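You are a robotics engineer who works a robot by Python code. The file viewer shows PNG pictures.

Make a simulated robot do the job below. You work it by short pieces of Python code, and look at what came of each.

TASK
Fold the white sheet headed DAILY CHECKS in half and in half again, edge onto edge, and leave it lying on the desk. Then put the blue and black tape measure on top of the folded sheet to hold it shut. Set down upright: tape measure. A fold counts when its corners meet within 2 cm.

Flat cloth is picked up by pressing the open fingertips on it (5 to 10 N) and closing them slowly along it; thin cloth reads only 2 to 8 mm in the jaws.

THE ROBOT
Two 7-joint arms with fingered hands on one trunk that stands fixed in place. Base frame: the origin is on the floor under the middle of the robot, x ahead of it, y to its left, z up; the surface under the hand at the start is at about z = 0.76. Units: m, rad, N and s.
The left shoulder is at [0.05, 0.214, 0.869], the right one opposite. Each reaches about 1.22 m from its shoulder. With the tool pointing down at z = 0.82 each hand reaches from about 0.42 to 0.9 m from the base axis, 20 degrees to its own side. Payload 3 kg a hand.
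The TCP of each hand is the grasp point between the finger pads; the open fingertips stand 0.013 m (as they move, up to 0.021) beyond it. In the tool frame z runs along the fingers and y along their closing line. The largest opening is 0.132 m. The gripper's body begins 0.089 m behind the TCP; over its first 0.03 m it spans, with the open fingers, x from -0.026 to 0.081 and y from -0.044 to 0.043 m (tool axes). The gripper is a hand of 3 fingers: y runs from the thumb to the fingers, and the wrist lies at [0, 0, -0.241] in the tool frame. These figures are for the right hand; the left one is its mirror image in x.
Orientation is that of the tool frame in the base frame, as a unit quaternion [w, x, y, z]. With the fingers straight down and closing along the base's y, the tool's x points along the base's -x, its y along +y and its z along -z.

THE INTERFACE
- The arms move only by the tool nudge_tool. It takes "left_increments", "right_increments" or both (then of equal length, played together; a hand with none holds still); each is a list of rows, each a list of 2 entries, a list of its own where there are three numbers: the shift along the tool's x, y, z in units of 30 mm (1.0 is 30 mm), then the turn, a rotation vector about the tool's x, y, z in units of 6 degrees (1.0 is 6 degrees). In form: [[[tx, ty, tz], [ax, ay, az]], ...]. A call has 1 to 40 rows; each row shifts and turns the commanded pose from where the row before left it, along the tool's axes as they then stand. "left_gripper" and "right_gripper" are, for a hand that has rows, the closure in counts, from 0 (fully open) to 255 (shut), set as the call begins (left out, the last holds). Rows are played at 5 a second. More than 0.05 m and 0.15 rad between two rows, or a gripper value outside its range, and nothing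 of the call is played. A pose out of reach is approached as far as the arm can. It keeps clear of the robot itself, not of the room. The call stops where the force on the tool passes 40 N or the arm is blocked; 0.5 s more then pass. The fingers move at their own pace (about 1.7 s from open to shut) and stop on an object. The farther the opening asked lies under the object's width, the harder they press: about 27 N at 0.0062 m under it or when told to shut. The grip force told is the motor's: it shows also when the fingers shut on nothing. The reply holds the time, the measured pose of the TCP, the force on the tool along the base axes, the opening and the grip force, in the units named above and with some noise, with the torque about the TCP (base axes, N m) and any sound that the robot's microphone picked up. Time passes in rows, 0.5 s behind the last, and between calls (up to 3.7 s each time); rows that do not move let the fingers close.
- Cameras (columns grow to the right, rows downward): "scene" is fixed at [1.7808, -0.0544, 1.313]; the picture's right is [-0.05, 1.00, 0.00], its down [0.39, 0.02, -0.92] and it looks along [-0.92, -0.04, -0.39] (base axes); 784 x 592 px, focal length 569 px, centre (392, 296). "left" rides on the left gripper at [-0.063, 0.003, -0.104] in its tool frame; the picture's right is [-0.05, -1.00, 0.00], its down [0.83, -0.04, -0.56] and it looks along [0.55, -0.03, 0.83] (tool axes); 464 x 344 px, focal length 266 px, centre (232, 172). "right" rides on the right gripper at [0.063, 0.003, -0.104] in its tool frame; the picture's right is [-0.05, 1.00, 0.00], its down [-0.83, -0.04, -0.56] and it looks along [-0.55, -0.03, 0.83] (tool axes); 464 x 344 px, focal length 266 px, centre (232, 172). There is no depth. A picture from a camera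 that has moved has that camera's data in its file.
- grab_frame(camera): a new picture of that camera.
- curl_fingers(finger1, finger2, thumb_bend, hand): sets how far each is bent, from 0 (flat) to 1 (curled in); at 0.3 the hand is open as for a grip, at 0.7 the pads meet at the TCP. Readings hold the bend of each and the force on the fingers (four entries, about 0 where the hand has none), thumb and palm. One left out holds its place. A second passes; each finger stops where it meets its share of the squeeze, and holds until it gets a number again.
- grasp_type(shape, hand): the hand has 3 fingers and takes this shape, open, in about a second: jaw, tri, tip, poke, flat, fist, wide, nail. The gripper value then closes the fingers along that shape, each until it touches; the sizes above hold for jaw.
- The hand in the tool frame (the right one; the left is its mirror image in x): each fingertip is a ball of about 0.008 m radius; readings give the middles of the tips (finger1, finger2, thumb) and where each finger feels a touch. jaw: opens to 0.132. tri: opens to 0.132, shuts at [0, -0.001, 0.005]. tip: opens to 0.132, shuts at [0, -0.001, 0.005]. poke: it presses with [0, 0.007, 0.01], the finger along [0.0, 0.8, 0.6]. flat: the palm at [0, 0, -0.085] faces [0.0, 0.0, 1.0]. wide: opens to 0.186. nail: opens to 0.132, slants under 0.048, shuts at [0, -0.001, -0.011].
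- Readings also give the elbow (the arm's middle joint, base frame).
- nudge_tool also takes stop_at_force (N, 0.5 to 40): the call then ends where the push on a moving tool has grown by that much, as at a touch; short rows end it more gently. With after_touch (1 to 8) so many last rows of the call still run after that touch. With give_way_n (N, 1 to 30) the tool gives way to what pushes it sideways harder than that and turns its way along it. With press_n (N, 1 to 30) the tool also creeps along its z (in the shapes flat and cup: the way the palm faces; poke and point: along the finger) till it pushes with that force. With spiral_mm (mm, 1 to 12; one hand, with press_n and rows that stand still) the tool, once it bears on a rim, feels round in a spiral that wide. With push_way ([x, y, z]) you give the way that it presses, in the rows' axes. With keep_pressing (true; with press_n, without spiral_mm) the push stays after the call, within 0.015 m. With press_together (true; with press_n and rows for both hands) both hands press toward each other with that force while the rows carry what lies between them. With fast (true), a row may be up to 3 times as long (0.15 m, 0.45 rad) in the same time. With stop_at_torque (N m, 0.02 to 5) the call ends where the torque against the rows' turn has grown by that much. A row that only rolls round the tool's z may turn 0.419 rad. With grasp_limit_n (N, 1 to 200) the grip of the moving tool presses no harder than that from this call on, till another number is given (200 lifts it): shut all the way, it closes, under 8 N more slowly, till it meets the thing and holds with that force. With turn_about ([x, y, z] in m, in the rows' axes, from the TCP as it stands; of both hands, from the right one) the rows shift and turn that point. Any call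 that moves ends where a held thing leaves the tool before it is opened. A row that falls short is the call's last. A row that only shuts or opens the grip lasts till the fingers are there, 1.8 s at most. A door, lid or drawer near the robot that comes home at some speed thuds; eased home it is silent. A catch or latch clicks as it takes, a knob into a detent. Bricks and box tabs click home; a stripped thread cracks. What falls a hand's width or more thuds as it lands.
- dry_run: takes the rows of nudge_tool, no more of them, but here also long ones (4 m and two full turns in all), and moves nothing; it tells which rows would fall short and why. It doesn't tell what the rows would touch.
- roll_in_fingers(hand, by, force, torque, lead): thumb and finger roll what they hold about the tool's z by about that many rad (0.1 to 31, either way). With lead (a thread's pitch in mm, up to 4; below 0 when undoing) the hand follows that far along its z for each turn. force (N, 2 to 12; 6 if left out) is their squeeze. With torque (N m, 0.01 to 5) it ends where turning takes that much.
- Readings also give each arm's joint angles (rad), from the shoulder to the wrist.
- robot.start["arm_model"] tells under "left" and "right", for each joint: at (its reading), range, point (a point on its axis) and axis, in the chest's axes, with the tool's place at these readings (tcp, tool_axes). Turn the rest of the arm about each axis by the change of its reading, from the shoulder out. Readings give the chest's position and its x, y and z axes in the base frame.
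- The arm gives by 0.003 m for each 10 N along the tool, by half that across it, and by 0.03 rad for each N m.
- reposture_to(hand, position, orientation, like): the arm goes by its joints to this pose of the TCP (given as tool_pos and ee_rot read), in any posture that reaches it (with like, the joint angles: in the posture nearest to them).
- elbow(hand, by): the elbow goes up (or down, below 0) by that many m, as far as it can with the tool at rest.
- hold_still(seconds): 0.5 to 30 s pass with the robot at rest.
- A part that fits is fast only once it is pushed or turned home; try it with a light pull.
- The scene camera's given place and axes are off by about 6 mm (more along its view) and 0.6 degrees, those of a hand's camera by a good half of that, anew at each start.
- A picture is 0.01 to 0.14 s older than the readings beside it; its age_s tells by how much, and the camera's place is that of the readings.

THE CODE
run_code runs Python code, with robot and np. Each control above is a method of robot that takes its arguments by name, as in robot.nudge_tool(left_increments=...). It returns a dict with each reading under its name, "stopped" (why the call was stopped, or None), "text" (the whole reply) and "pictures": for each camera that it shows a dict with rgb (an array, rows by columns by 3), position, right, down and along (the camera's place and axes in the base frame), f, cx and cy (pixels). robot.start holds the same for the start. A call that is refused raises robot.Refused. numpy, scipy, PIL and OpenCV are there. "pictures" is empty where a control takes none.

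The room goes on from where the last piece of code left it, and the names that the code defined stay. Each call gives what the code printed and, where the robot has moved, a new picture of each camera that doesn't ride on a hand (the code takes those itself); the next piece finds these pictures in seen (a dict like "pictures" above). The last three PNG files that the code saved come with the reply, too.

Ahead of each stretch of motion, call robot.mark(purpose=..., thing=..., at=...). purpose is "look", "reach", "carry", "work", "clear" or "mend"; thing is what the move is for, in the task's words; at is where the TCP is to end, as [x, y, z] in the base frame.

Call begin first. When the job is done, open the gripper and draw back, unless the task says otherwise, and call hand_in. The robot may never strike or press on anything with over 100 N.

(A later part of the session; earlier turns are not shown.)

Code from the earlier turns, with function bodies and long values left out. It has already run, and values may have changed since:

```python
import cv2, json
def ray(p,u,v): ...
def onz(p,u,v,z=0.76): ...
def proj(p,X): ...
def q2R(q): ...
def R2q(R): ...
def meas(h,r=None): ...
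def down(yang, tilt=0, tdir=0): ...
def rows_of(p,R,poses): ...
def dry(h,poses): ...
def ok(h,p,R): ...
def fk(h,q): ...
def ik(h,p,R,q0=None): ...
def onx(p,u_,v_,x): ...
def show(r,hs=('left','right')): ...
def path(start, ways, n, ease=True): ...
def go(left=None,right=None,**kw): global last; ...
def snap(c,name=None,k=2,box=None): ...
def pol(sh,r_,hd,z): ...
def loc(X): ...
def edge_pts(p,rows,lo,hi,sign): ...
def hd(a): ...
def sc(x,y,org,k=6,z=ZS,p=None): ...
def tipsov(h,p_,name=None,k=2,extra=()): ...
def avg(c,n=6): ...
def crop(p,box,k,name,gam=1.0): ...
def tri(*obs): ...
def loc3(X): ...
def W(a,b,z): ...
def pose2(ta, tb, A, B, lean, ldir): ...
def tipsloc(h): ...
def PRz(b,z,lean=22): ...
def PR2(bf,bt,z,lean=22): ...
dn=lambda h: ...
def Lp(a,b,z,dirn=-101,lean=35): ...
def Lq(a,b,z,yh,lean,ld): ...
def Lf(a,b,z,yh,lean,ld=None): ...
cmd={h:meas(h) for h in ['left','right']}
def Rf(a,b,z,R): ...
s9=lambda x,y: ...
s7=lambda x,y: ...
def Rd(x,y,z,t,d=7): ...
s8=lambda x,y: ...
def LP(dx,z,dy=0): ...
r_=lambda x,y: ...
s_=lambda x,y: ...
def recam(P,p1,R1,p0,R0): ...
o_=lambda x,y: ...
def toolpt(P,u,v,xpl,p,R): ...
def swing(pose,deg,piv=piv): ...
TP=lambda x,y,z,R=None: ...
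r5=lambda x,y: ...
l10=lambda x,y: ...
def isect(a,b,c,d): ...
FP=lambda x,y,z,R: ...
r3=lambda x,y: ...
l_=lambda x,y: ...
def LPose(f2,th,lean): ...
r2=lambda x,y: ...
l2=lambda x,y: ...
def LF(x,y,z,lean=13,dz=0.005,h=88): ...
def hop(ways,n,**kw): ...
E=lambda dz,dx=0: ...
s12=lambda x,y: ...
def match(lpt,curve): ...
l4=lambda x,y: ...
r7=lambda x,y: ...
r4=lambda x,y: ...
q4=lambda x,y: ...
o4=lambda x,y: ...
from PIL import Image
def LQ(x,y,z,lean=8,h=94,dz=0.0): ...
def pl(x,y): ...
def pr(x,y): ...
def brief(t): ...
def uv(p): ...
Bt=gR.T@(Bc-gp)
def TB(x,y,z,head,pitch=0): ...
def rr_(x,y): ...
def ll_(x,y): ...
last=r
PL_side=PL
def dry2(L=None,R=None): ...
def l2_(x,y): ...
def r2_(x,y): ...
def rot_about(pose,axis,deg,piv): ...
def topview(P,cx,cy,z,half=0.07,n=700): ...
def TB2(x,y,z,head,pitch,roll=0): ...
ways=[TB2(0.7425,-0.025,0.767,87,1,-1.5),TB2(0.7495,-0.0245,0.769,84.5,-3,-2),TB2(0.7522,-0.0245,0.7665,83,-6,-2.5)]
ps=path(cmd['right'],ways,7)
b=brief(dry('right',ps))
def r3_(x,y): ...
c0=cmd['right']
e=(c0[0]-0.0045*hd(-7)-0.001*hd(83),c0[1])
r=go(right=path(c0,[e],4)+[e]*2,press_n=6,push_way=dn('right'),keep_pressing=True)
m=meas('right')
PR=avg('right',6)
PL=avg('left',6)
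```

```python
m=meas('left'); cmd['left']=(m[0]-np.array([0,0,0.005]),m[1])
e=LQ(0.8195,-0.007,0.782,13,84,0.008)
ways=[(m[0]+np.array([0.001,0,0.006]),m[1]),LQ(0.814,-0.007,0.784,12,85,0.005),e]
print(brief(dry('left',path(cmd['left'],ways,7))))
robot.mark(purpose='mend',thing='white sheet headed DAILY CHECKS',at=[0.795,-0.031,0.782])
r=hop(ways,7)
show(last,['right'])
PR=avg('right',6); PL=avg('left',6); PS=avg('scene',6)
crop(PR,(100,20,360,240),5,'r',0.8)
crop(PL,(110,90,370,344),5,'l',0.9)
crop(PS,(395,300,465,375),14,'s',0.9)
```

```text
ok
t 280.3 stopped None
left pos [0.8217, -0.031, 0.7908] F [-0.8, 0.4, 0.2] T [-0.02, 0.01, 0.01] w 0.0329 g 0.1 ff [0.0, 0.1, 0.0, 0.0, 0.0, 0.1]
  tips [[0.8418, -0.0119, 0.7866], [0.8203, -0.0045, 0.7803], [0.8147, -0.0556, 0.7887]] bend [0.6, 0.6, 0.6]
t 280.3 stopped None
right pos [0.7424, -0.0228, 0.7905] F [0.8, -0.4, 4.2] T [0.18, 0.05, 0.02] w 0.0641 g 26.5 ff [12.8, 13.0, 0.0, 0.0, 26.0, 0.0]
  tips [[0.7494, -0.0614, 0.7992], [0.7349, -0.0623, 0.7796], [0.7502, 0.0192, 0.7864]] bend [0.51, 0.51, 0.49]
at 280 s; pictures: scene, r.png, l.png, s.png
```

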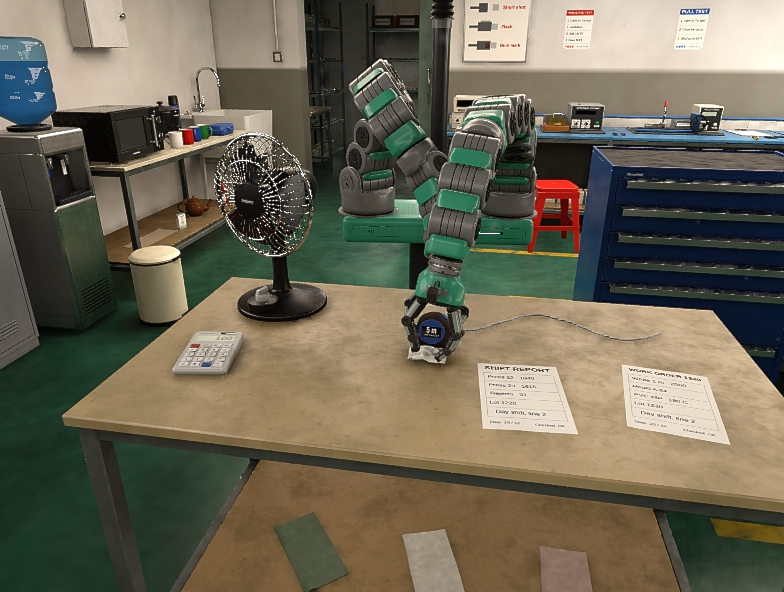

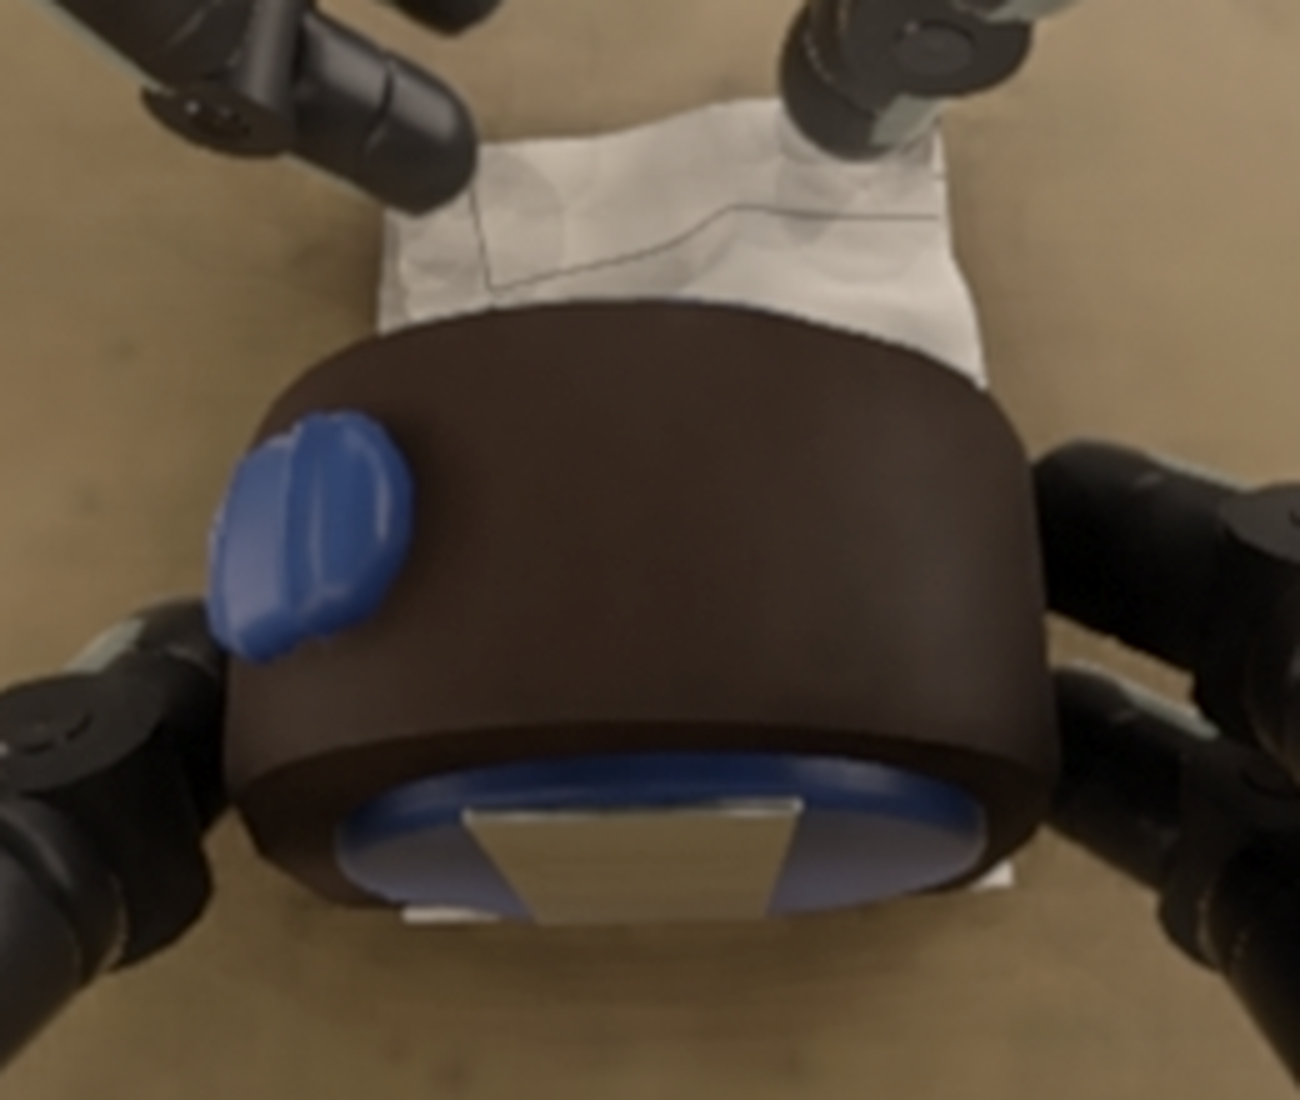

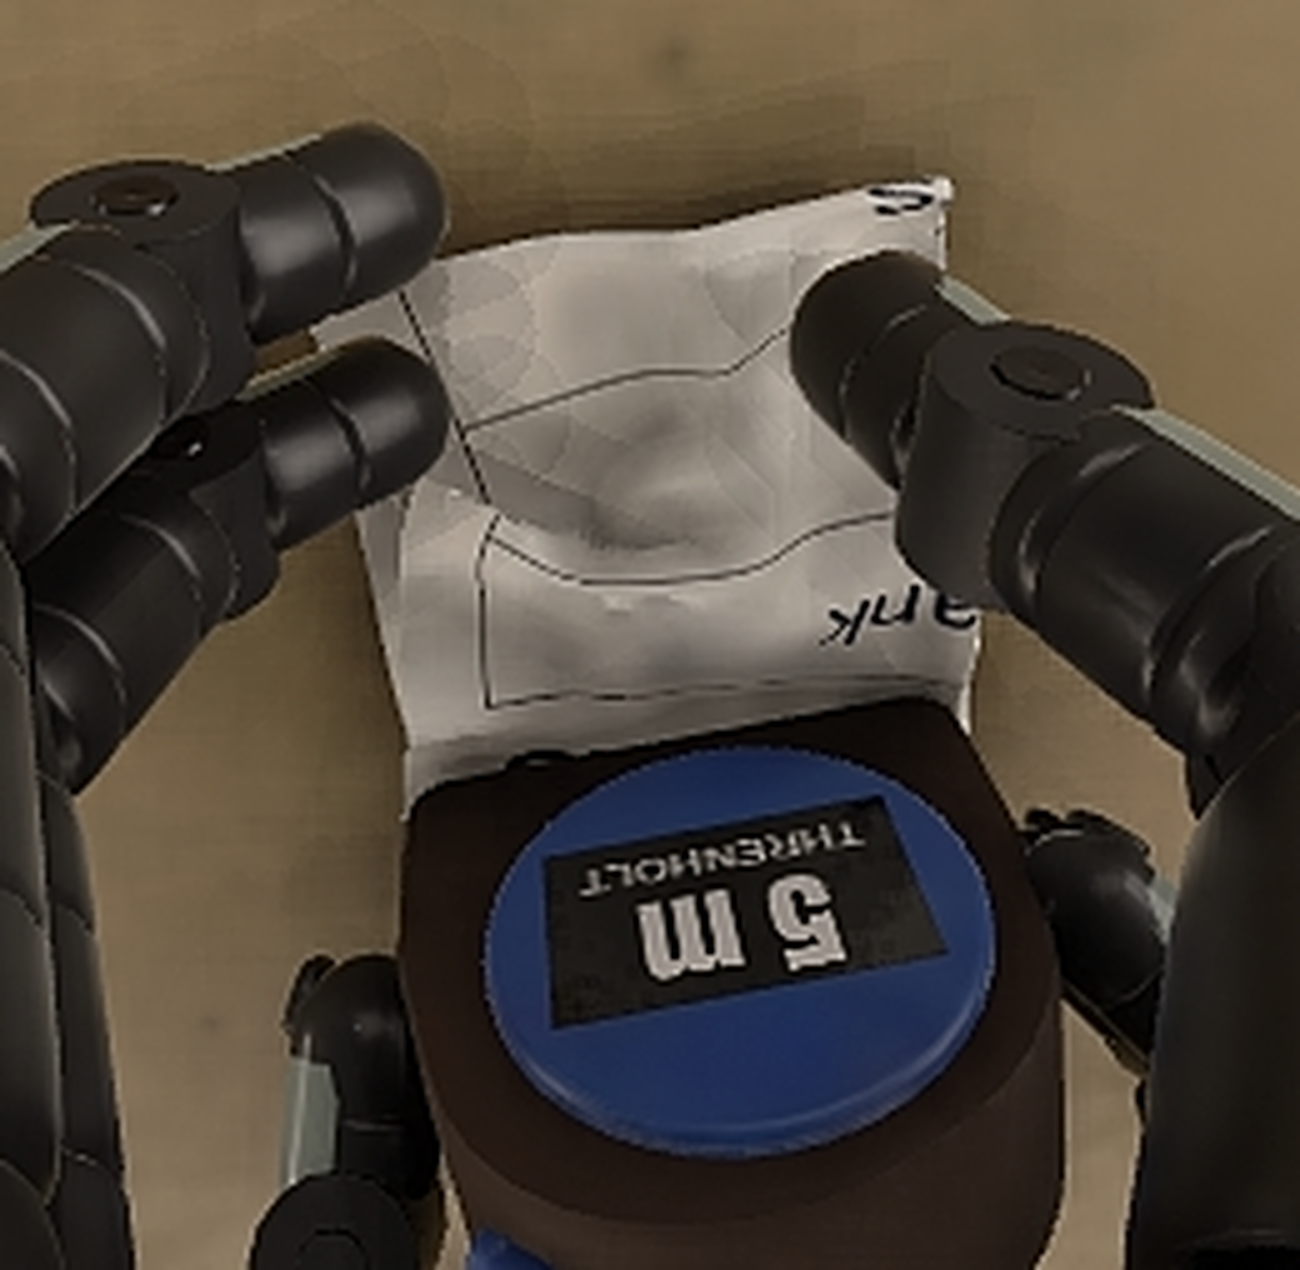

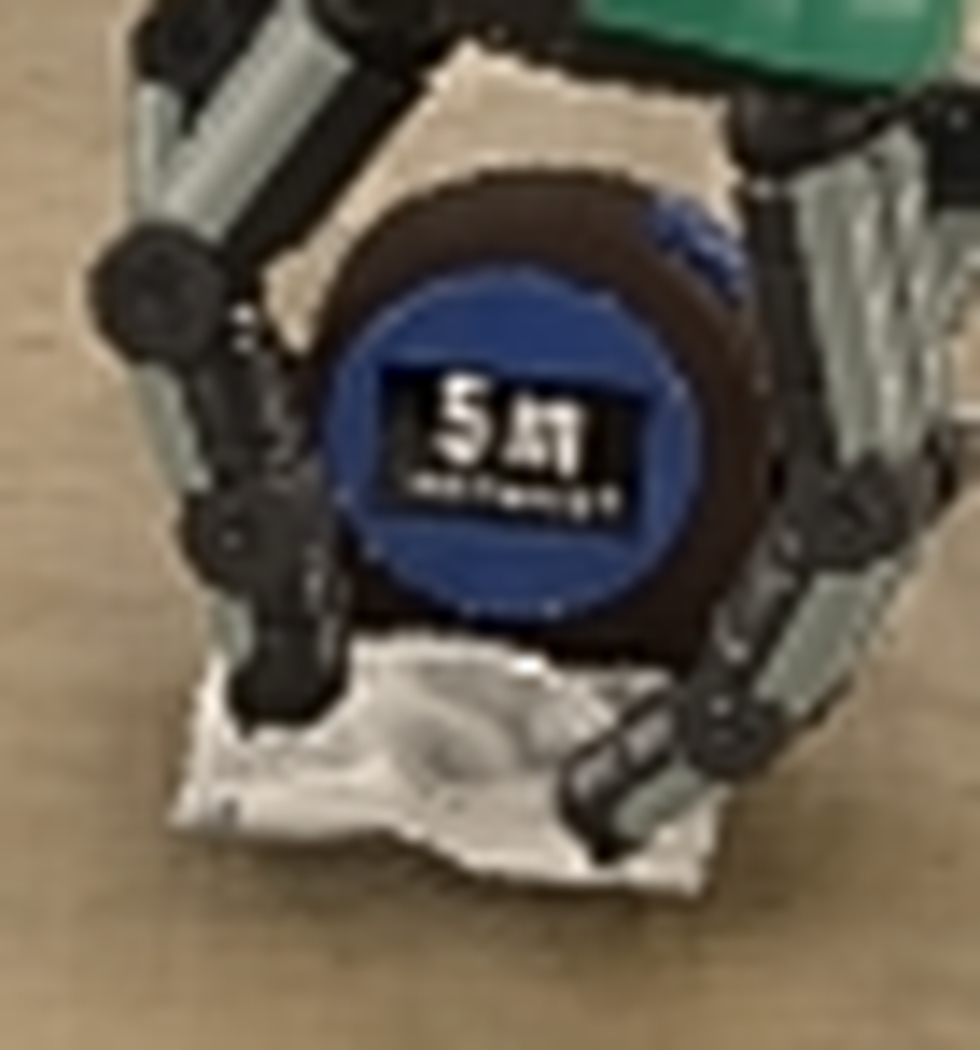

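```python
cmd['left']=meas('left')
x3_0=onz(PL,*pl(488,708),0.762); print('x3 before',x3_0.round(4),'hinge',onz(PL,*pl(402,292),0.763).round(4),'S',onz(PL,*pl(530,757),0.762).round(4))
ways=[LQ(0.818,-0.009,0.7745,13,84,0.008),LQ(0.809,-0.0105,0.7738,12,85,0.008),LQ(0.799,-0.010,0.7738,11,86,0.008)]
ps=path(cmd['left'],ways,10)
print(brief(dry('left',ps)))
r=go(left=ps,stop_at_force=4)
show(last,['right'])
PR=avg('right',6); PL=avg('left',6); PS=avg('scene',6)
crop(PR,(100,20,360,240),5,'r',0.8)
crop(PL,(110,60,370,314),5,'l',0.9)
Image.fromarray(topview(PL,0.775,-0.025,0.763)).save('top.png')
```

```text
x3 before [ 0.7725 -0.0045  0.762 ] hinge [ 0.8263 -0.0119  0.763 ] S [ 0.7638 -0.0073  0.762 ]
ok
t 282.8 stopped None
left pos [0.8025, -0.0361, 0.7834] F [1.4, 0.6, -0.7] T [-0.01, -0.05, -0.06] w 0.0336 g 0.1 ff [0.0, 0.0, 0.0, 0.1, 0.0, 0.0]
  tips [[0.822, -0.0164, 0.7788], [0.7998, -0.0089, 0.7732], [0.7958, -0.0611, 0.7824]] bend [0.6, 0.59, 0.6]
t 282.8 stopped None
right pos [0.7426, -0.0209, 0.7907] F [-0.3, -0.4, 4.4] T [0.13, 0.02, -0.01] w 0.0641 g 26.6 ff [12.9, 13.1, 0.1, 0.0, 25.9, 0.0]
  tips [[0.7495, -0.0595, 0.7994], [0.735, -0.0603, 0.7798], [0.7504, 0.0211, 0.7866]] bend [0.51, 0.51, 0.49]
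at 283 s; pictures: scene, r.png, l.png, top.png
```

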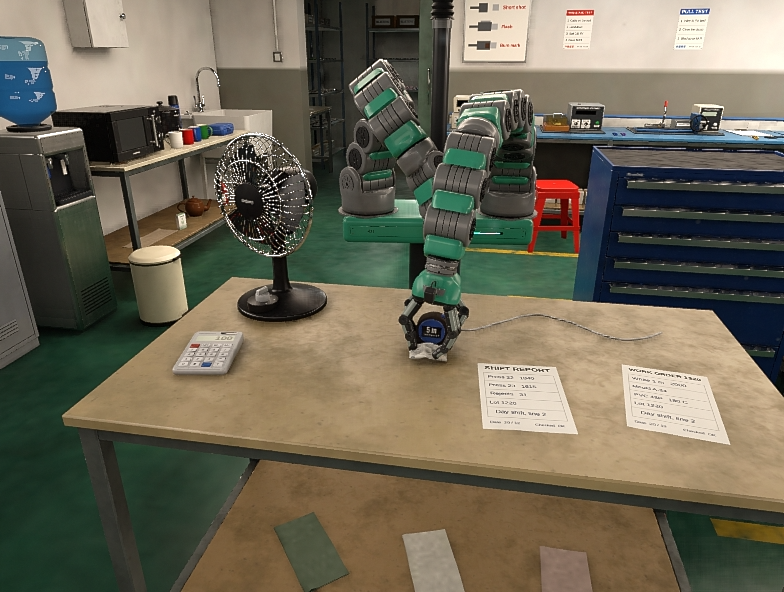

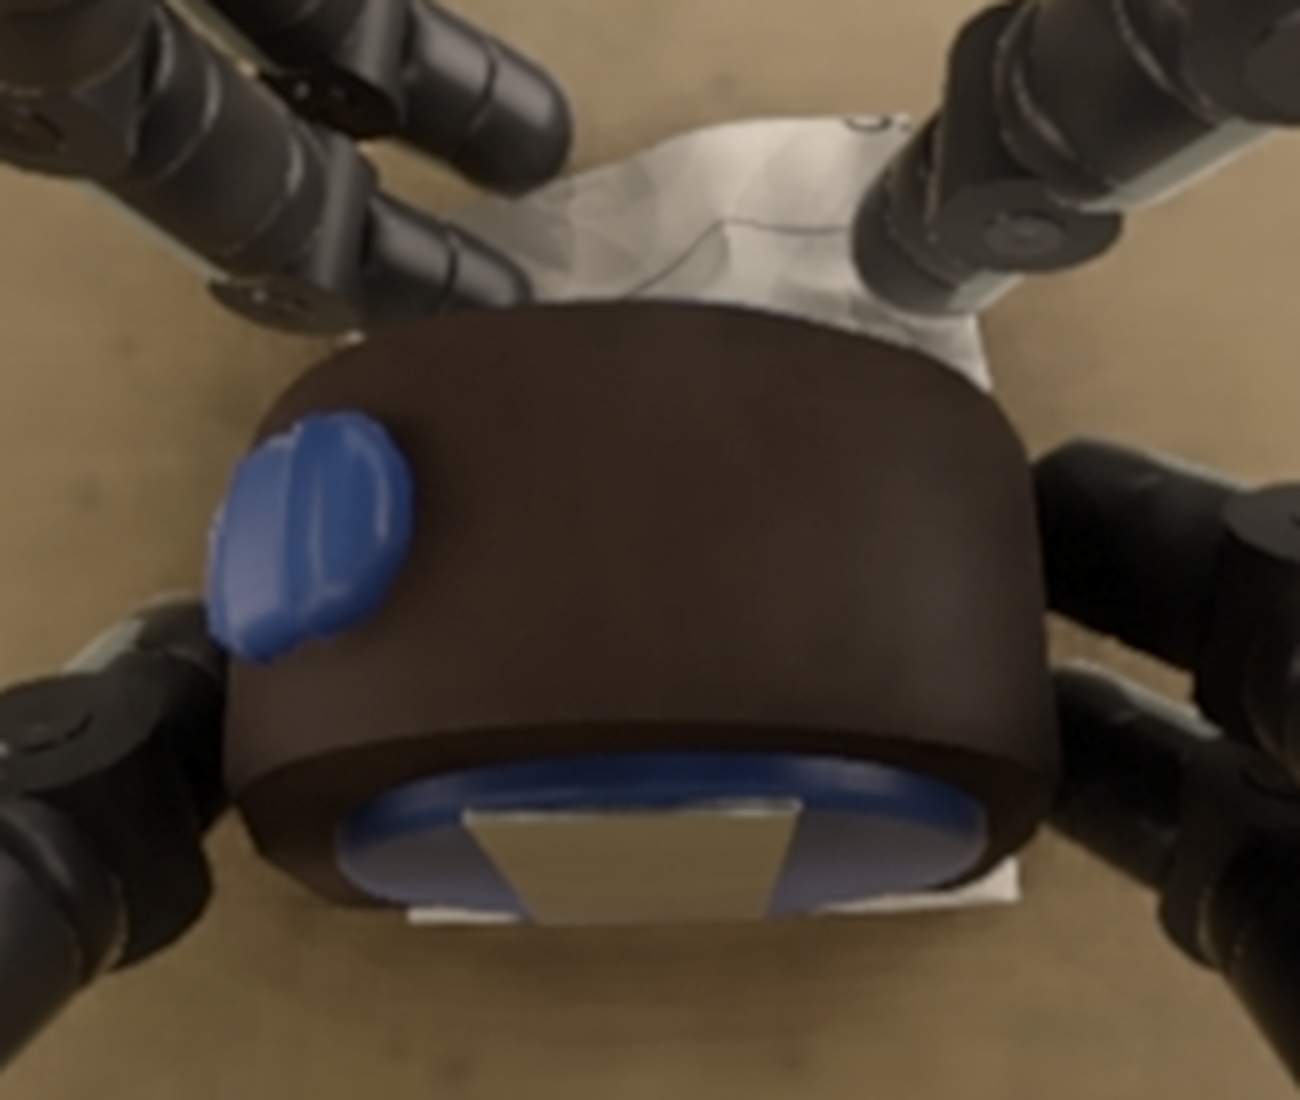

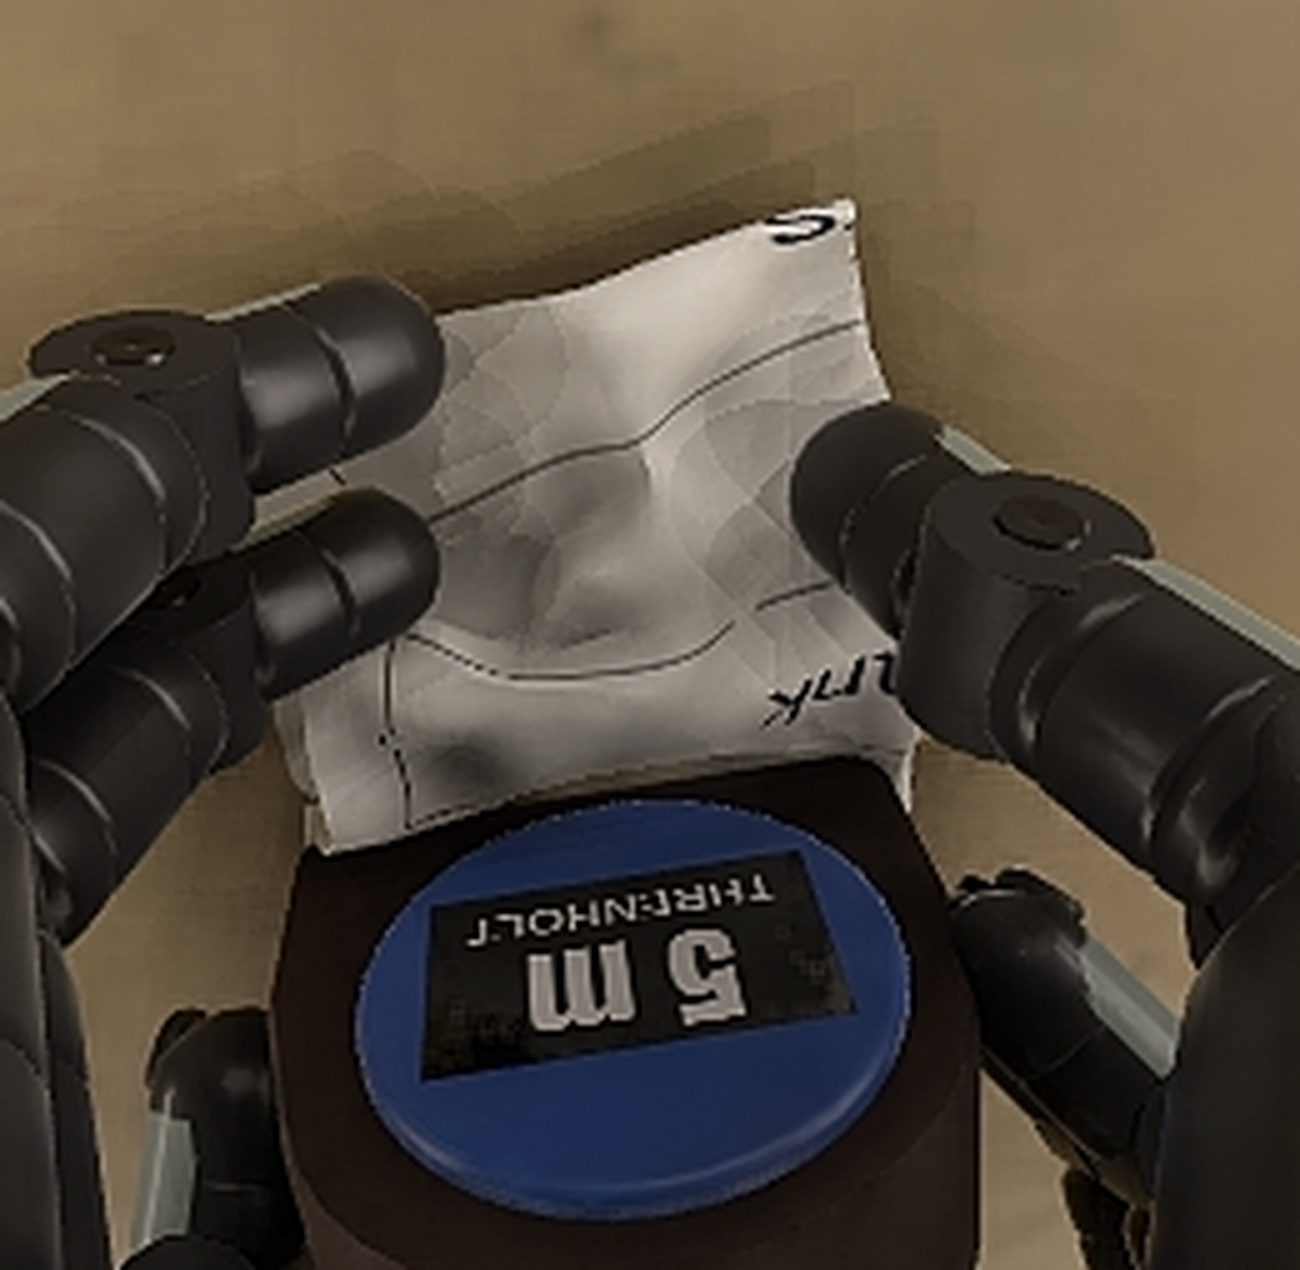

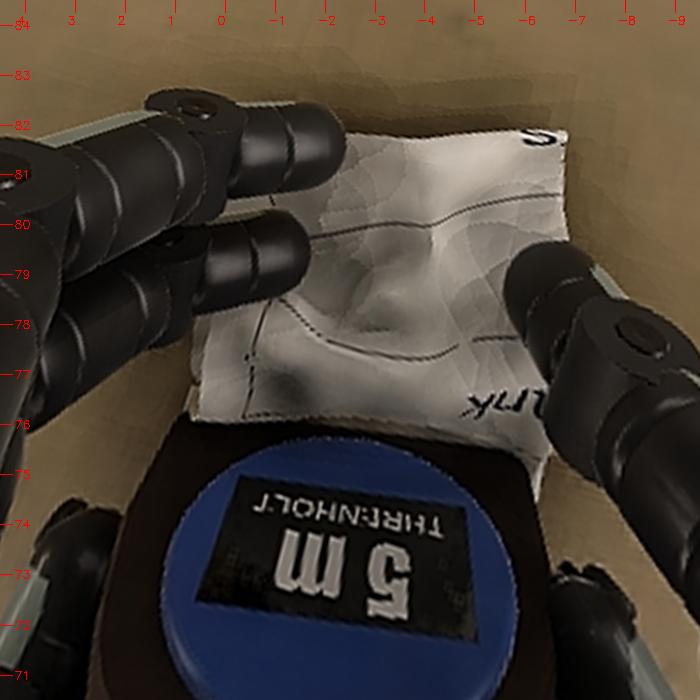

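```python
ways=[LQ(0.809,-0.0105,0.7742,12,85,0.007),LQ(0.8175,-0.011,0.7755,13,83,0.004),LQ(0.820,-0.011,0.779,13,82,0.001)]
ps=path(cmd['left'],ways,7)
print(brief(dry('left',ps)))
r=go(left=ps)
show(last,['right'])
PR=avg('right',6); PL=avg('left',6); PS=avg('scene',6)
crop(PR,(100,20,360,240),5,'r',0.8)
crop(PL,(110,90,370,344),5,'l',0.9)
Image.fromarray(topview(PL,0.775,-0.025,0.763)).save('top.png')
```

```text
ok
t 284.6 stopped None
left pos [0.8207, -0.0379, 0.7843] F [0.0, 0.9, -0.9] T [-0.03, 0.0, 0.01] w 0.033 g 0.0 ff [0.0, 0.0, 0.1, 0.0, 0.1, 0.0]
  tips [[0.8416, -0.0192, 0.7832], [0.8197, -0.0103, 0.7779], [0.8125, -0.062, 0.7797]] bend [0.6, 0.6, 0.6]
t 284.6 stopped None
right pos [0.7429, -0.0209, 0.7906] F [0.3, 0.1, 3.4] T [0.15, 0.05, 0.0] w 0.0641 g 27.3 ff [12.6, 13.2, 0.1, 0.0, 26.0, 0.0]
  tips [[0.7498, -0.0595, 0.7993], [0.7353, -0.0603, 0.7797], [0.7507, 0.0211, 0.7865]] bend [0.51, 0.51, 0.49]
at 285 s; pictures: scene, r.png, l.png, top.png
```

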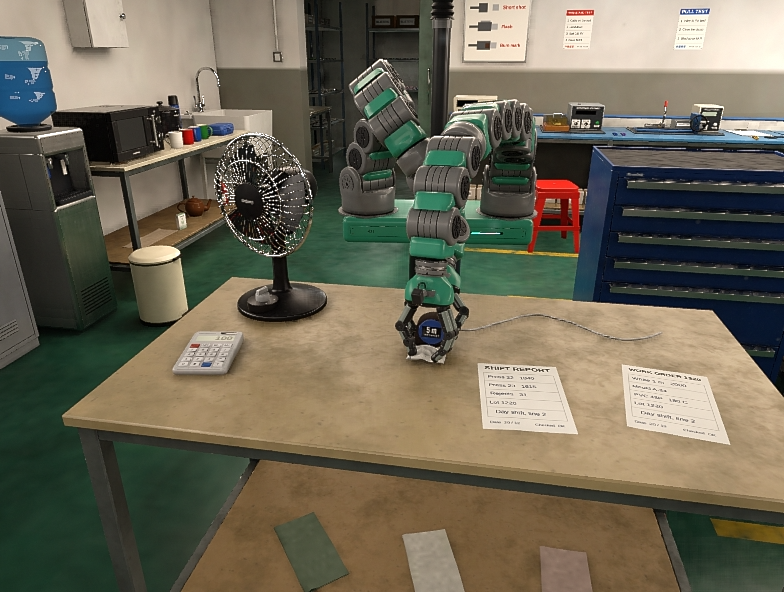

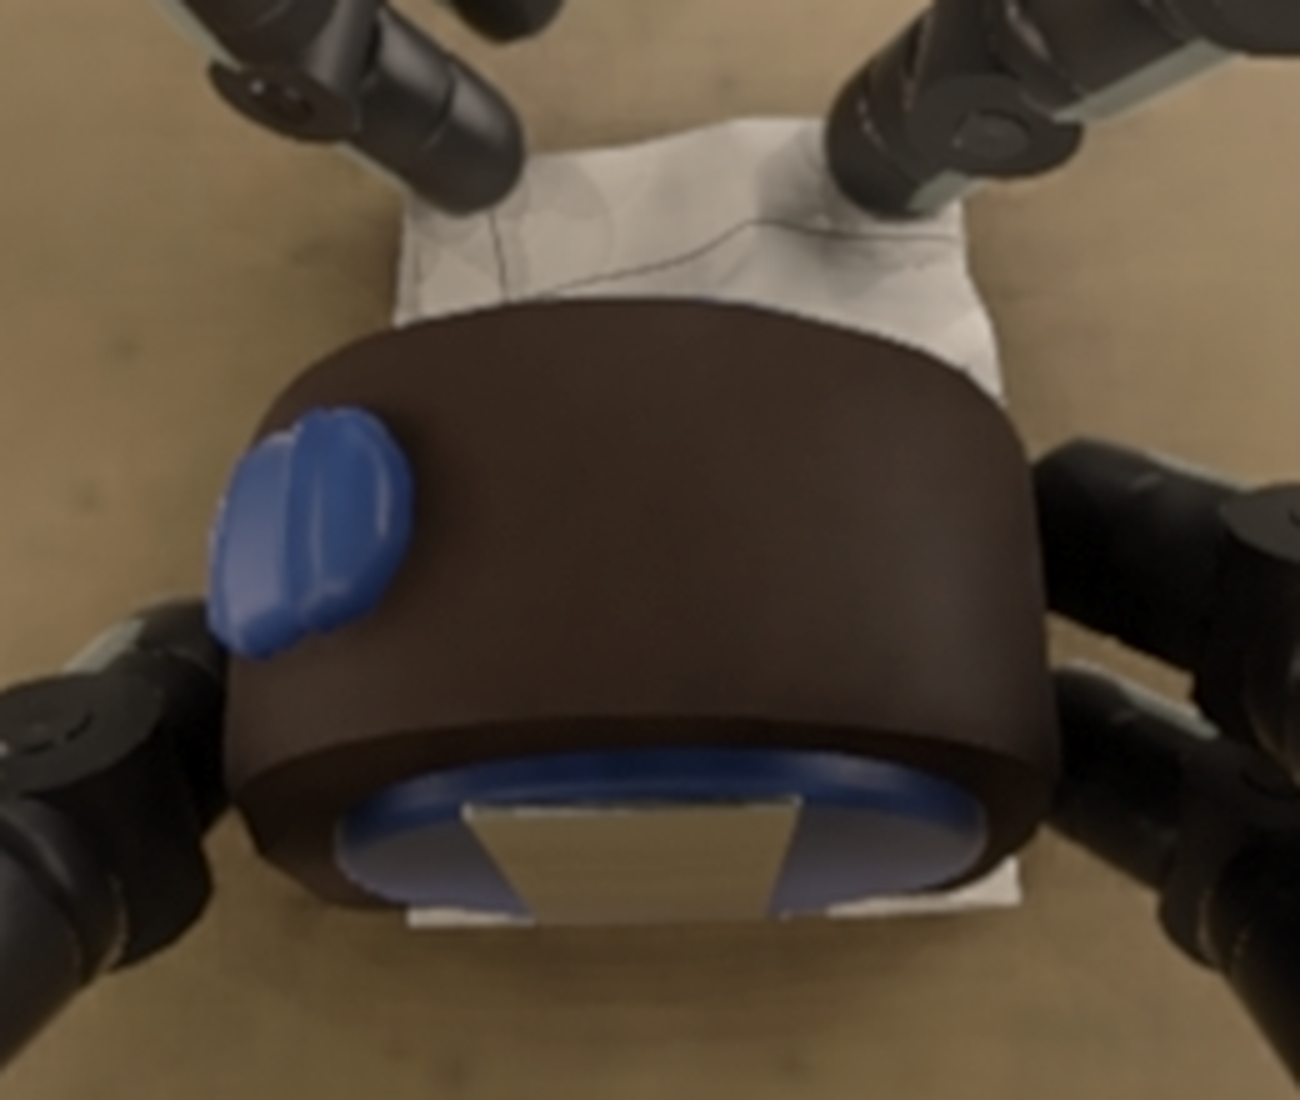

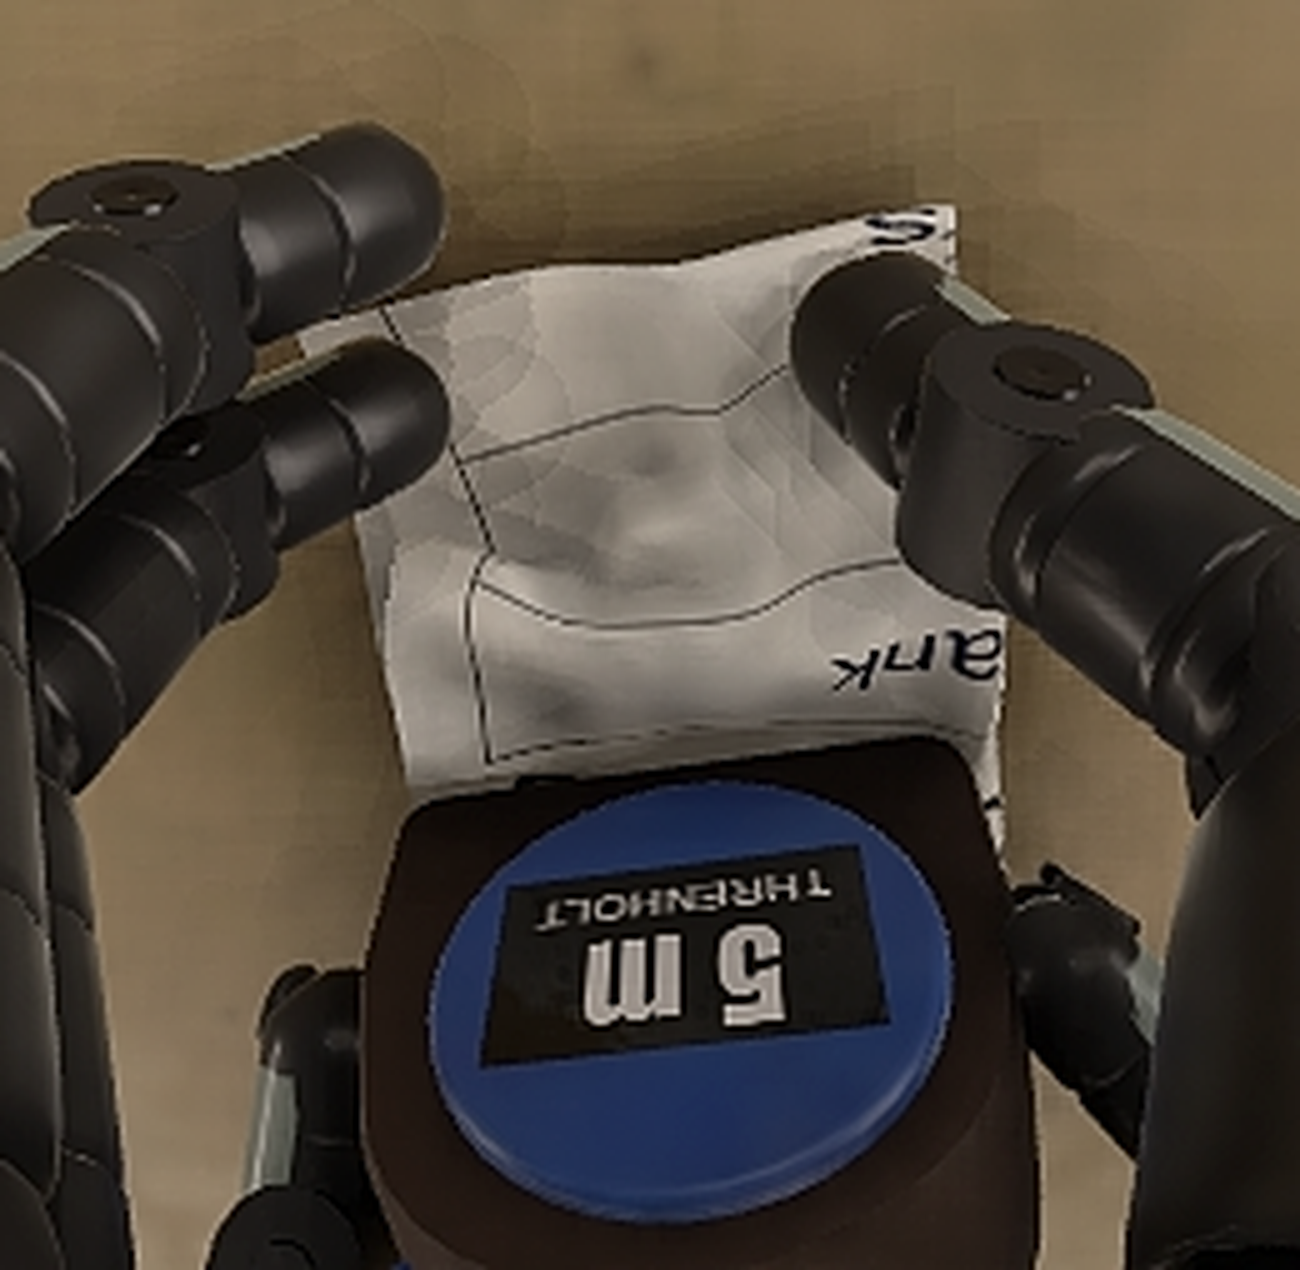

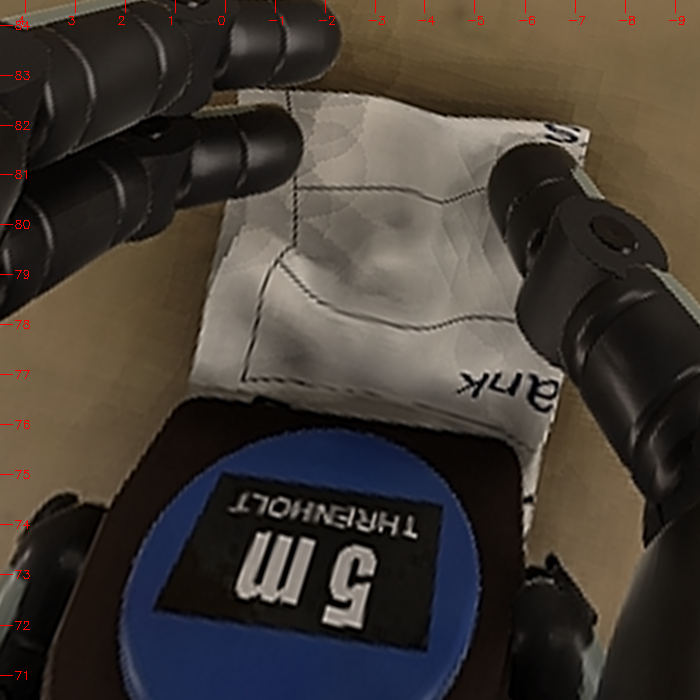

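```python
cmd['left']=meas('left')
robot.mark(purpose='mend',thing='white sheet headed DAILY CHECKS',at=[0.82,-0.037,0.776])
ps=path(cmd['left'],[LQ(0.8195,-0.0105,0.7735,13,82,0.001)],2)
r=go(left=ps+[ps[-1]]*5,press_n=17,push_way=dn('left'),keep_pressing=True)
cmd['right']=meas('right')
m=cmd['right']; b0=m[0]+m[1]@Bt; print(b0)
cmd['right']=(m[0]-np.array([0,0,0.0015]),m[1])
ways=[TB2(0.747,-0.0225,0.778,83,-6,-2),TB2(0.735,-0.026,0.795,82,-5,-1),TB2(0.69,-0.05,0.795,81,-2,0)]
ps=path(cmd['right'],ways,10)
b=brief(dry('right',ps)); print(b)
if b=='ok':
    robot.mark(purpose='mend',thing='blue and black tape measure',at=[0.69,-0.125,0.789])
    r=go(right=ps)
    show(last,['left'])
    PR=avg('right',6); PL=avg('left',6); PS=avg('scene',6)
    crop(PR,(60,0,320,220),5,'r',0.9)
    crop(PL,(110,90,370,344),5,'l',0.9)
    crop(PS,(385,300,465,375),14,'s',0.9)
```

```text
t 286.5 stopped None
left pos [0.8209, -0.0364, 0.7766] F [-2.2, 0.5, 17.7] T [0.07, 0.15, -0.01] w 0.0322 g 0.1 ff [0.0, 5.1, 0.0, 0.1, 7.1, 0.0]
  tips [[0.8417, -0.0176, 0.7756], [0.8193, -0.0099, 0.7706], [0.8128, -0.0605, 0.7719]] bend [0.6, 0.6, 0.6]
[ 0.7488 -0.0221  0.7623]
ok
t 289.0 stopped None
right pos [0.6866, -0.0506, 0.8239] F [0.1, 0.2, -3.3] T [-0.03, 0.01, -0.01] w 0.0635 g 27.0 ff [12.0, 12.6, 0.0, 0.0, 23.8, 0.1]
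  tips [[0.6925, -0.0898, 0.8293], [0.6772, -0.0893, 0.8117], [0.6951, -0.0099, 0.8204]] bend [0.52, 0.51, 0.49]
t 289.0 stopped None
left pos [0.821, -0.0366, 0.7763] F [-2.3, 0.4, 16.9] T [-0.09, 0.17, 0.01] w 0.0333 g 0.2 ff [0.0, 3.0, 0.0, 0.0, 8.2, 0.0]
  tips [[0.8418, -0.0178, 0.7752], [0.8202, -0.009, 0.7699], [0.813, -0.0607, 0.7716]] bend [0.6, 0.6, 0.6]
at 289 s; pictures: scene, r.png, l.png, s.png
```

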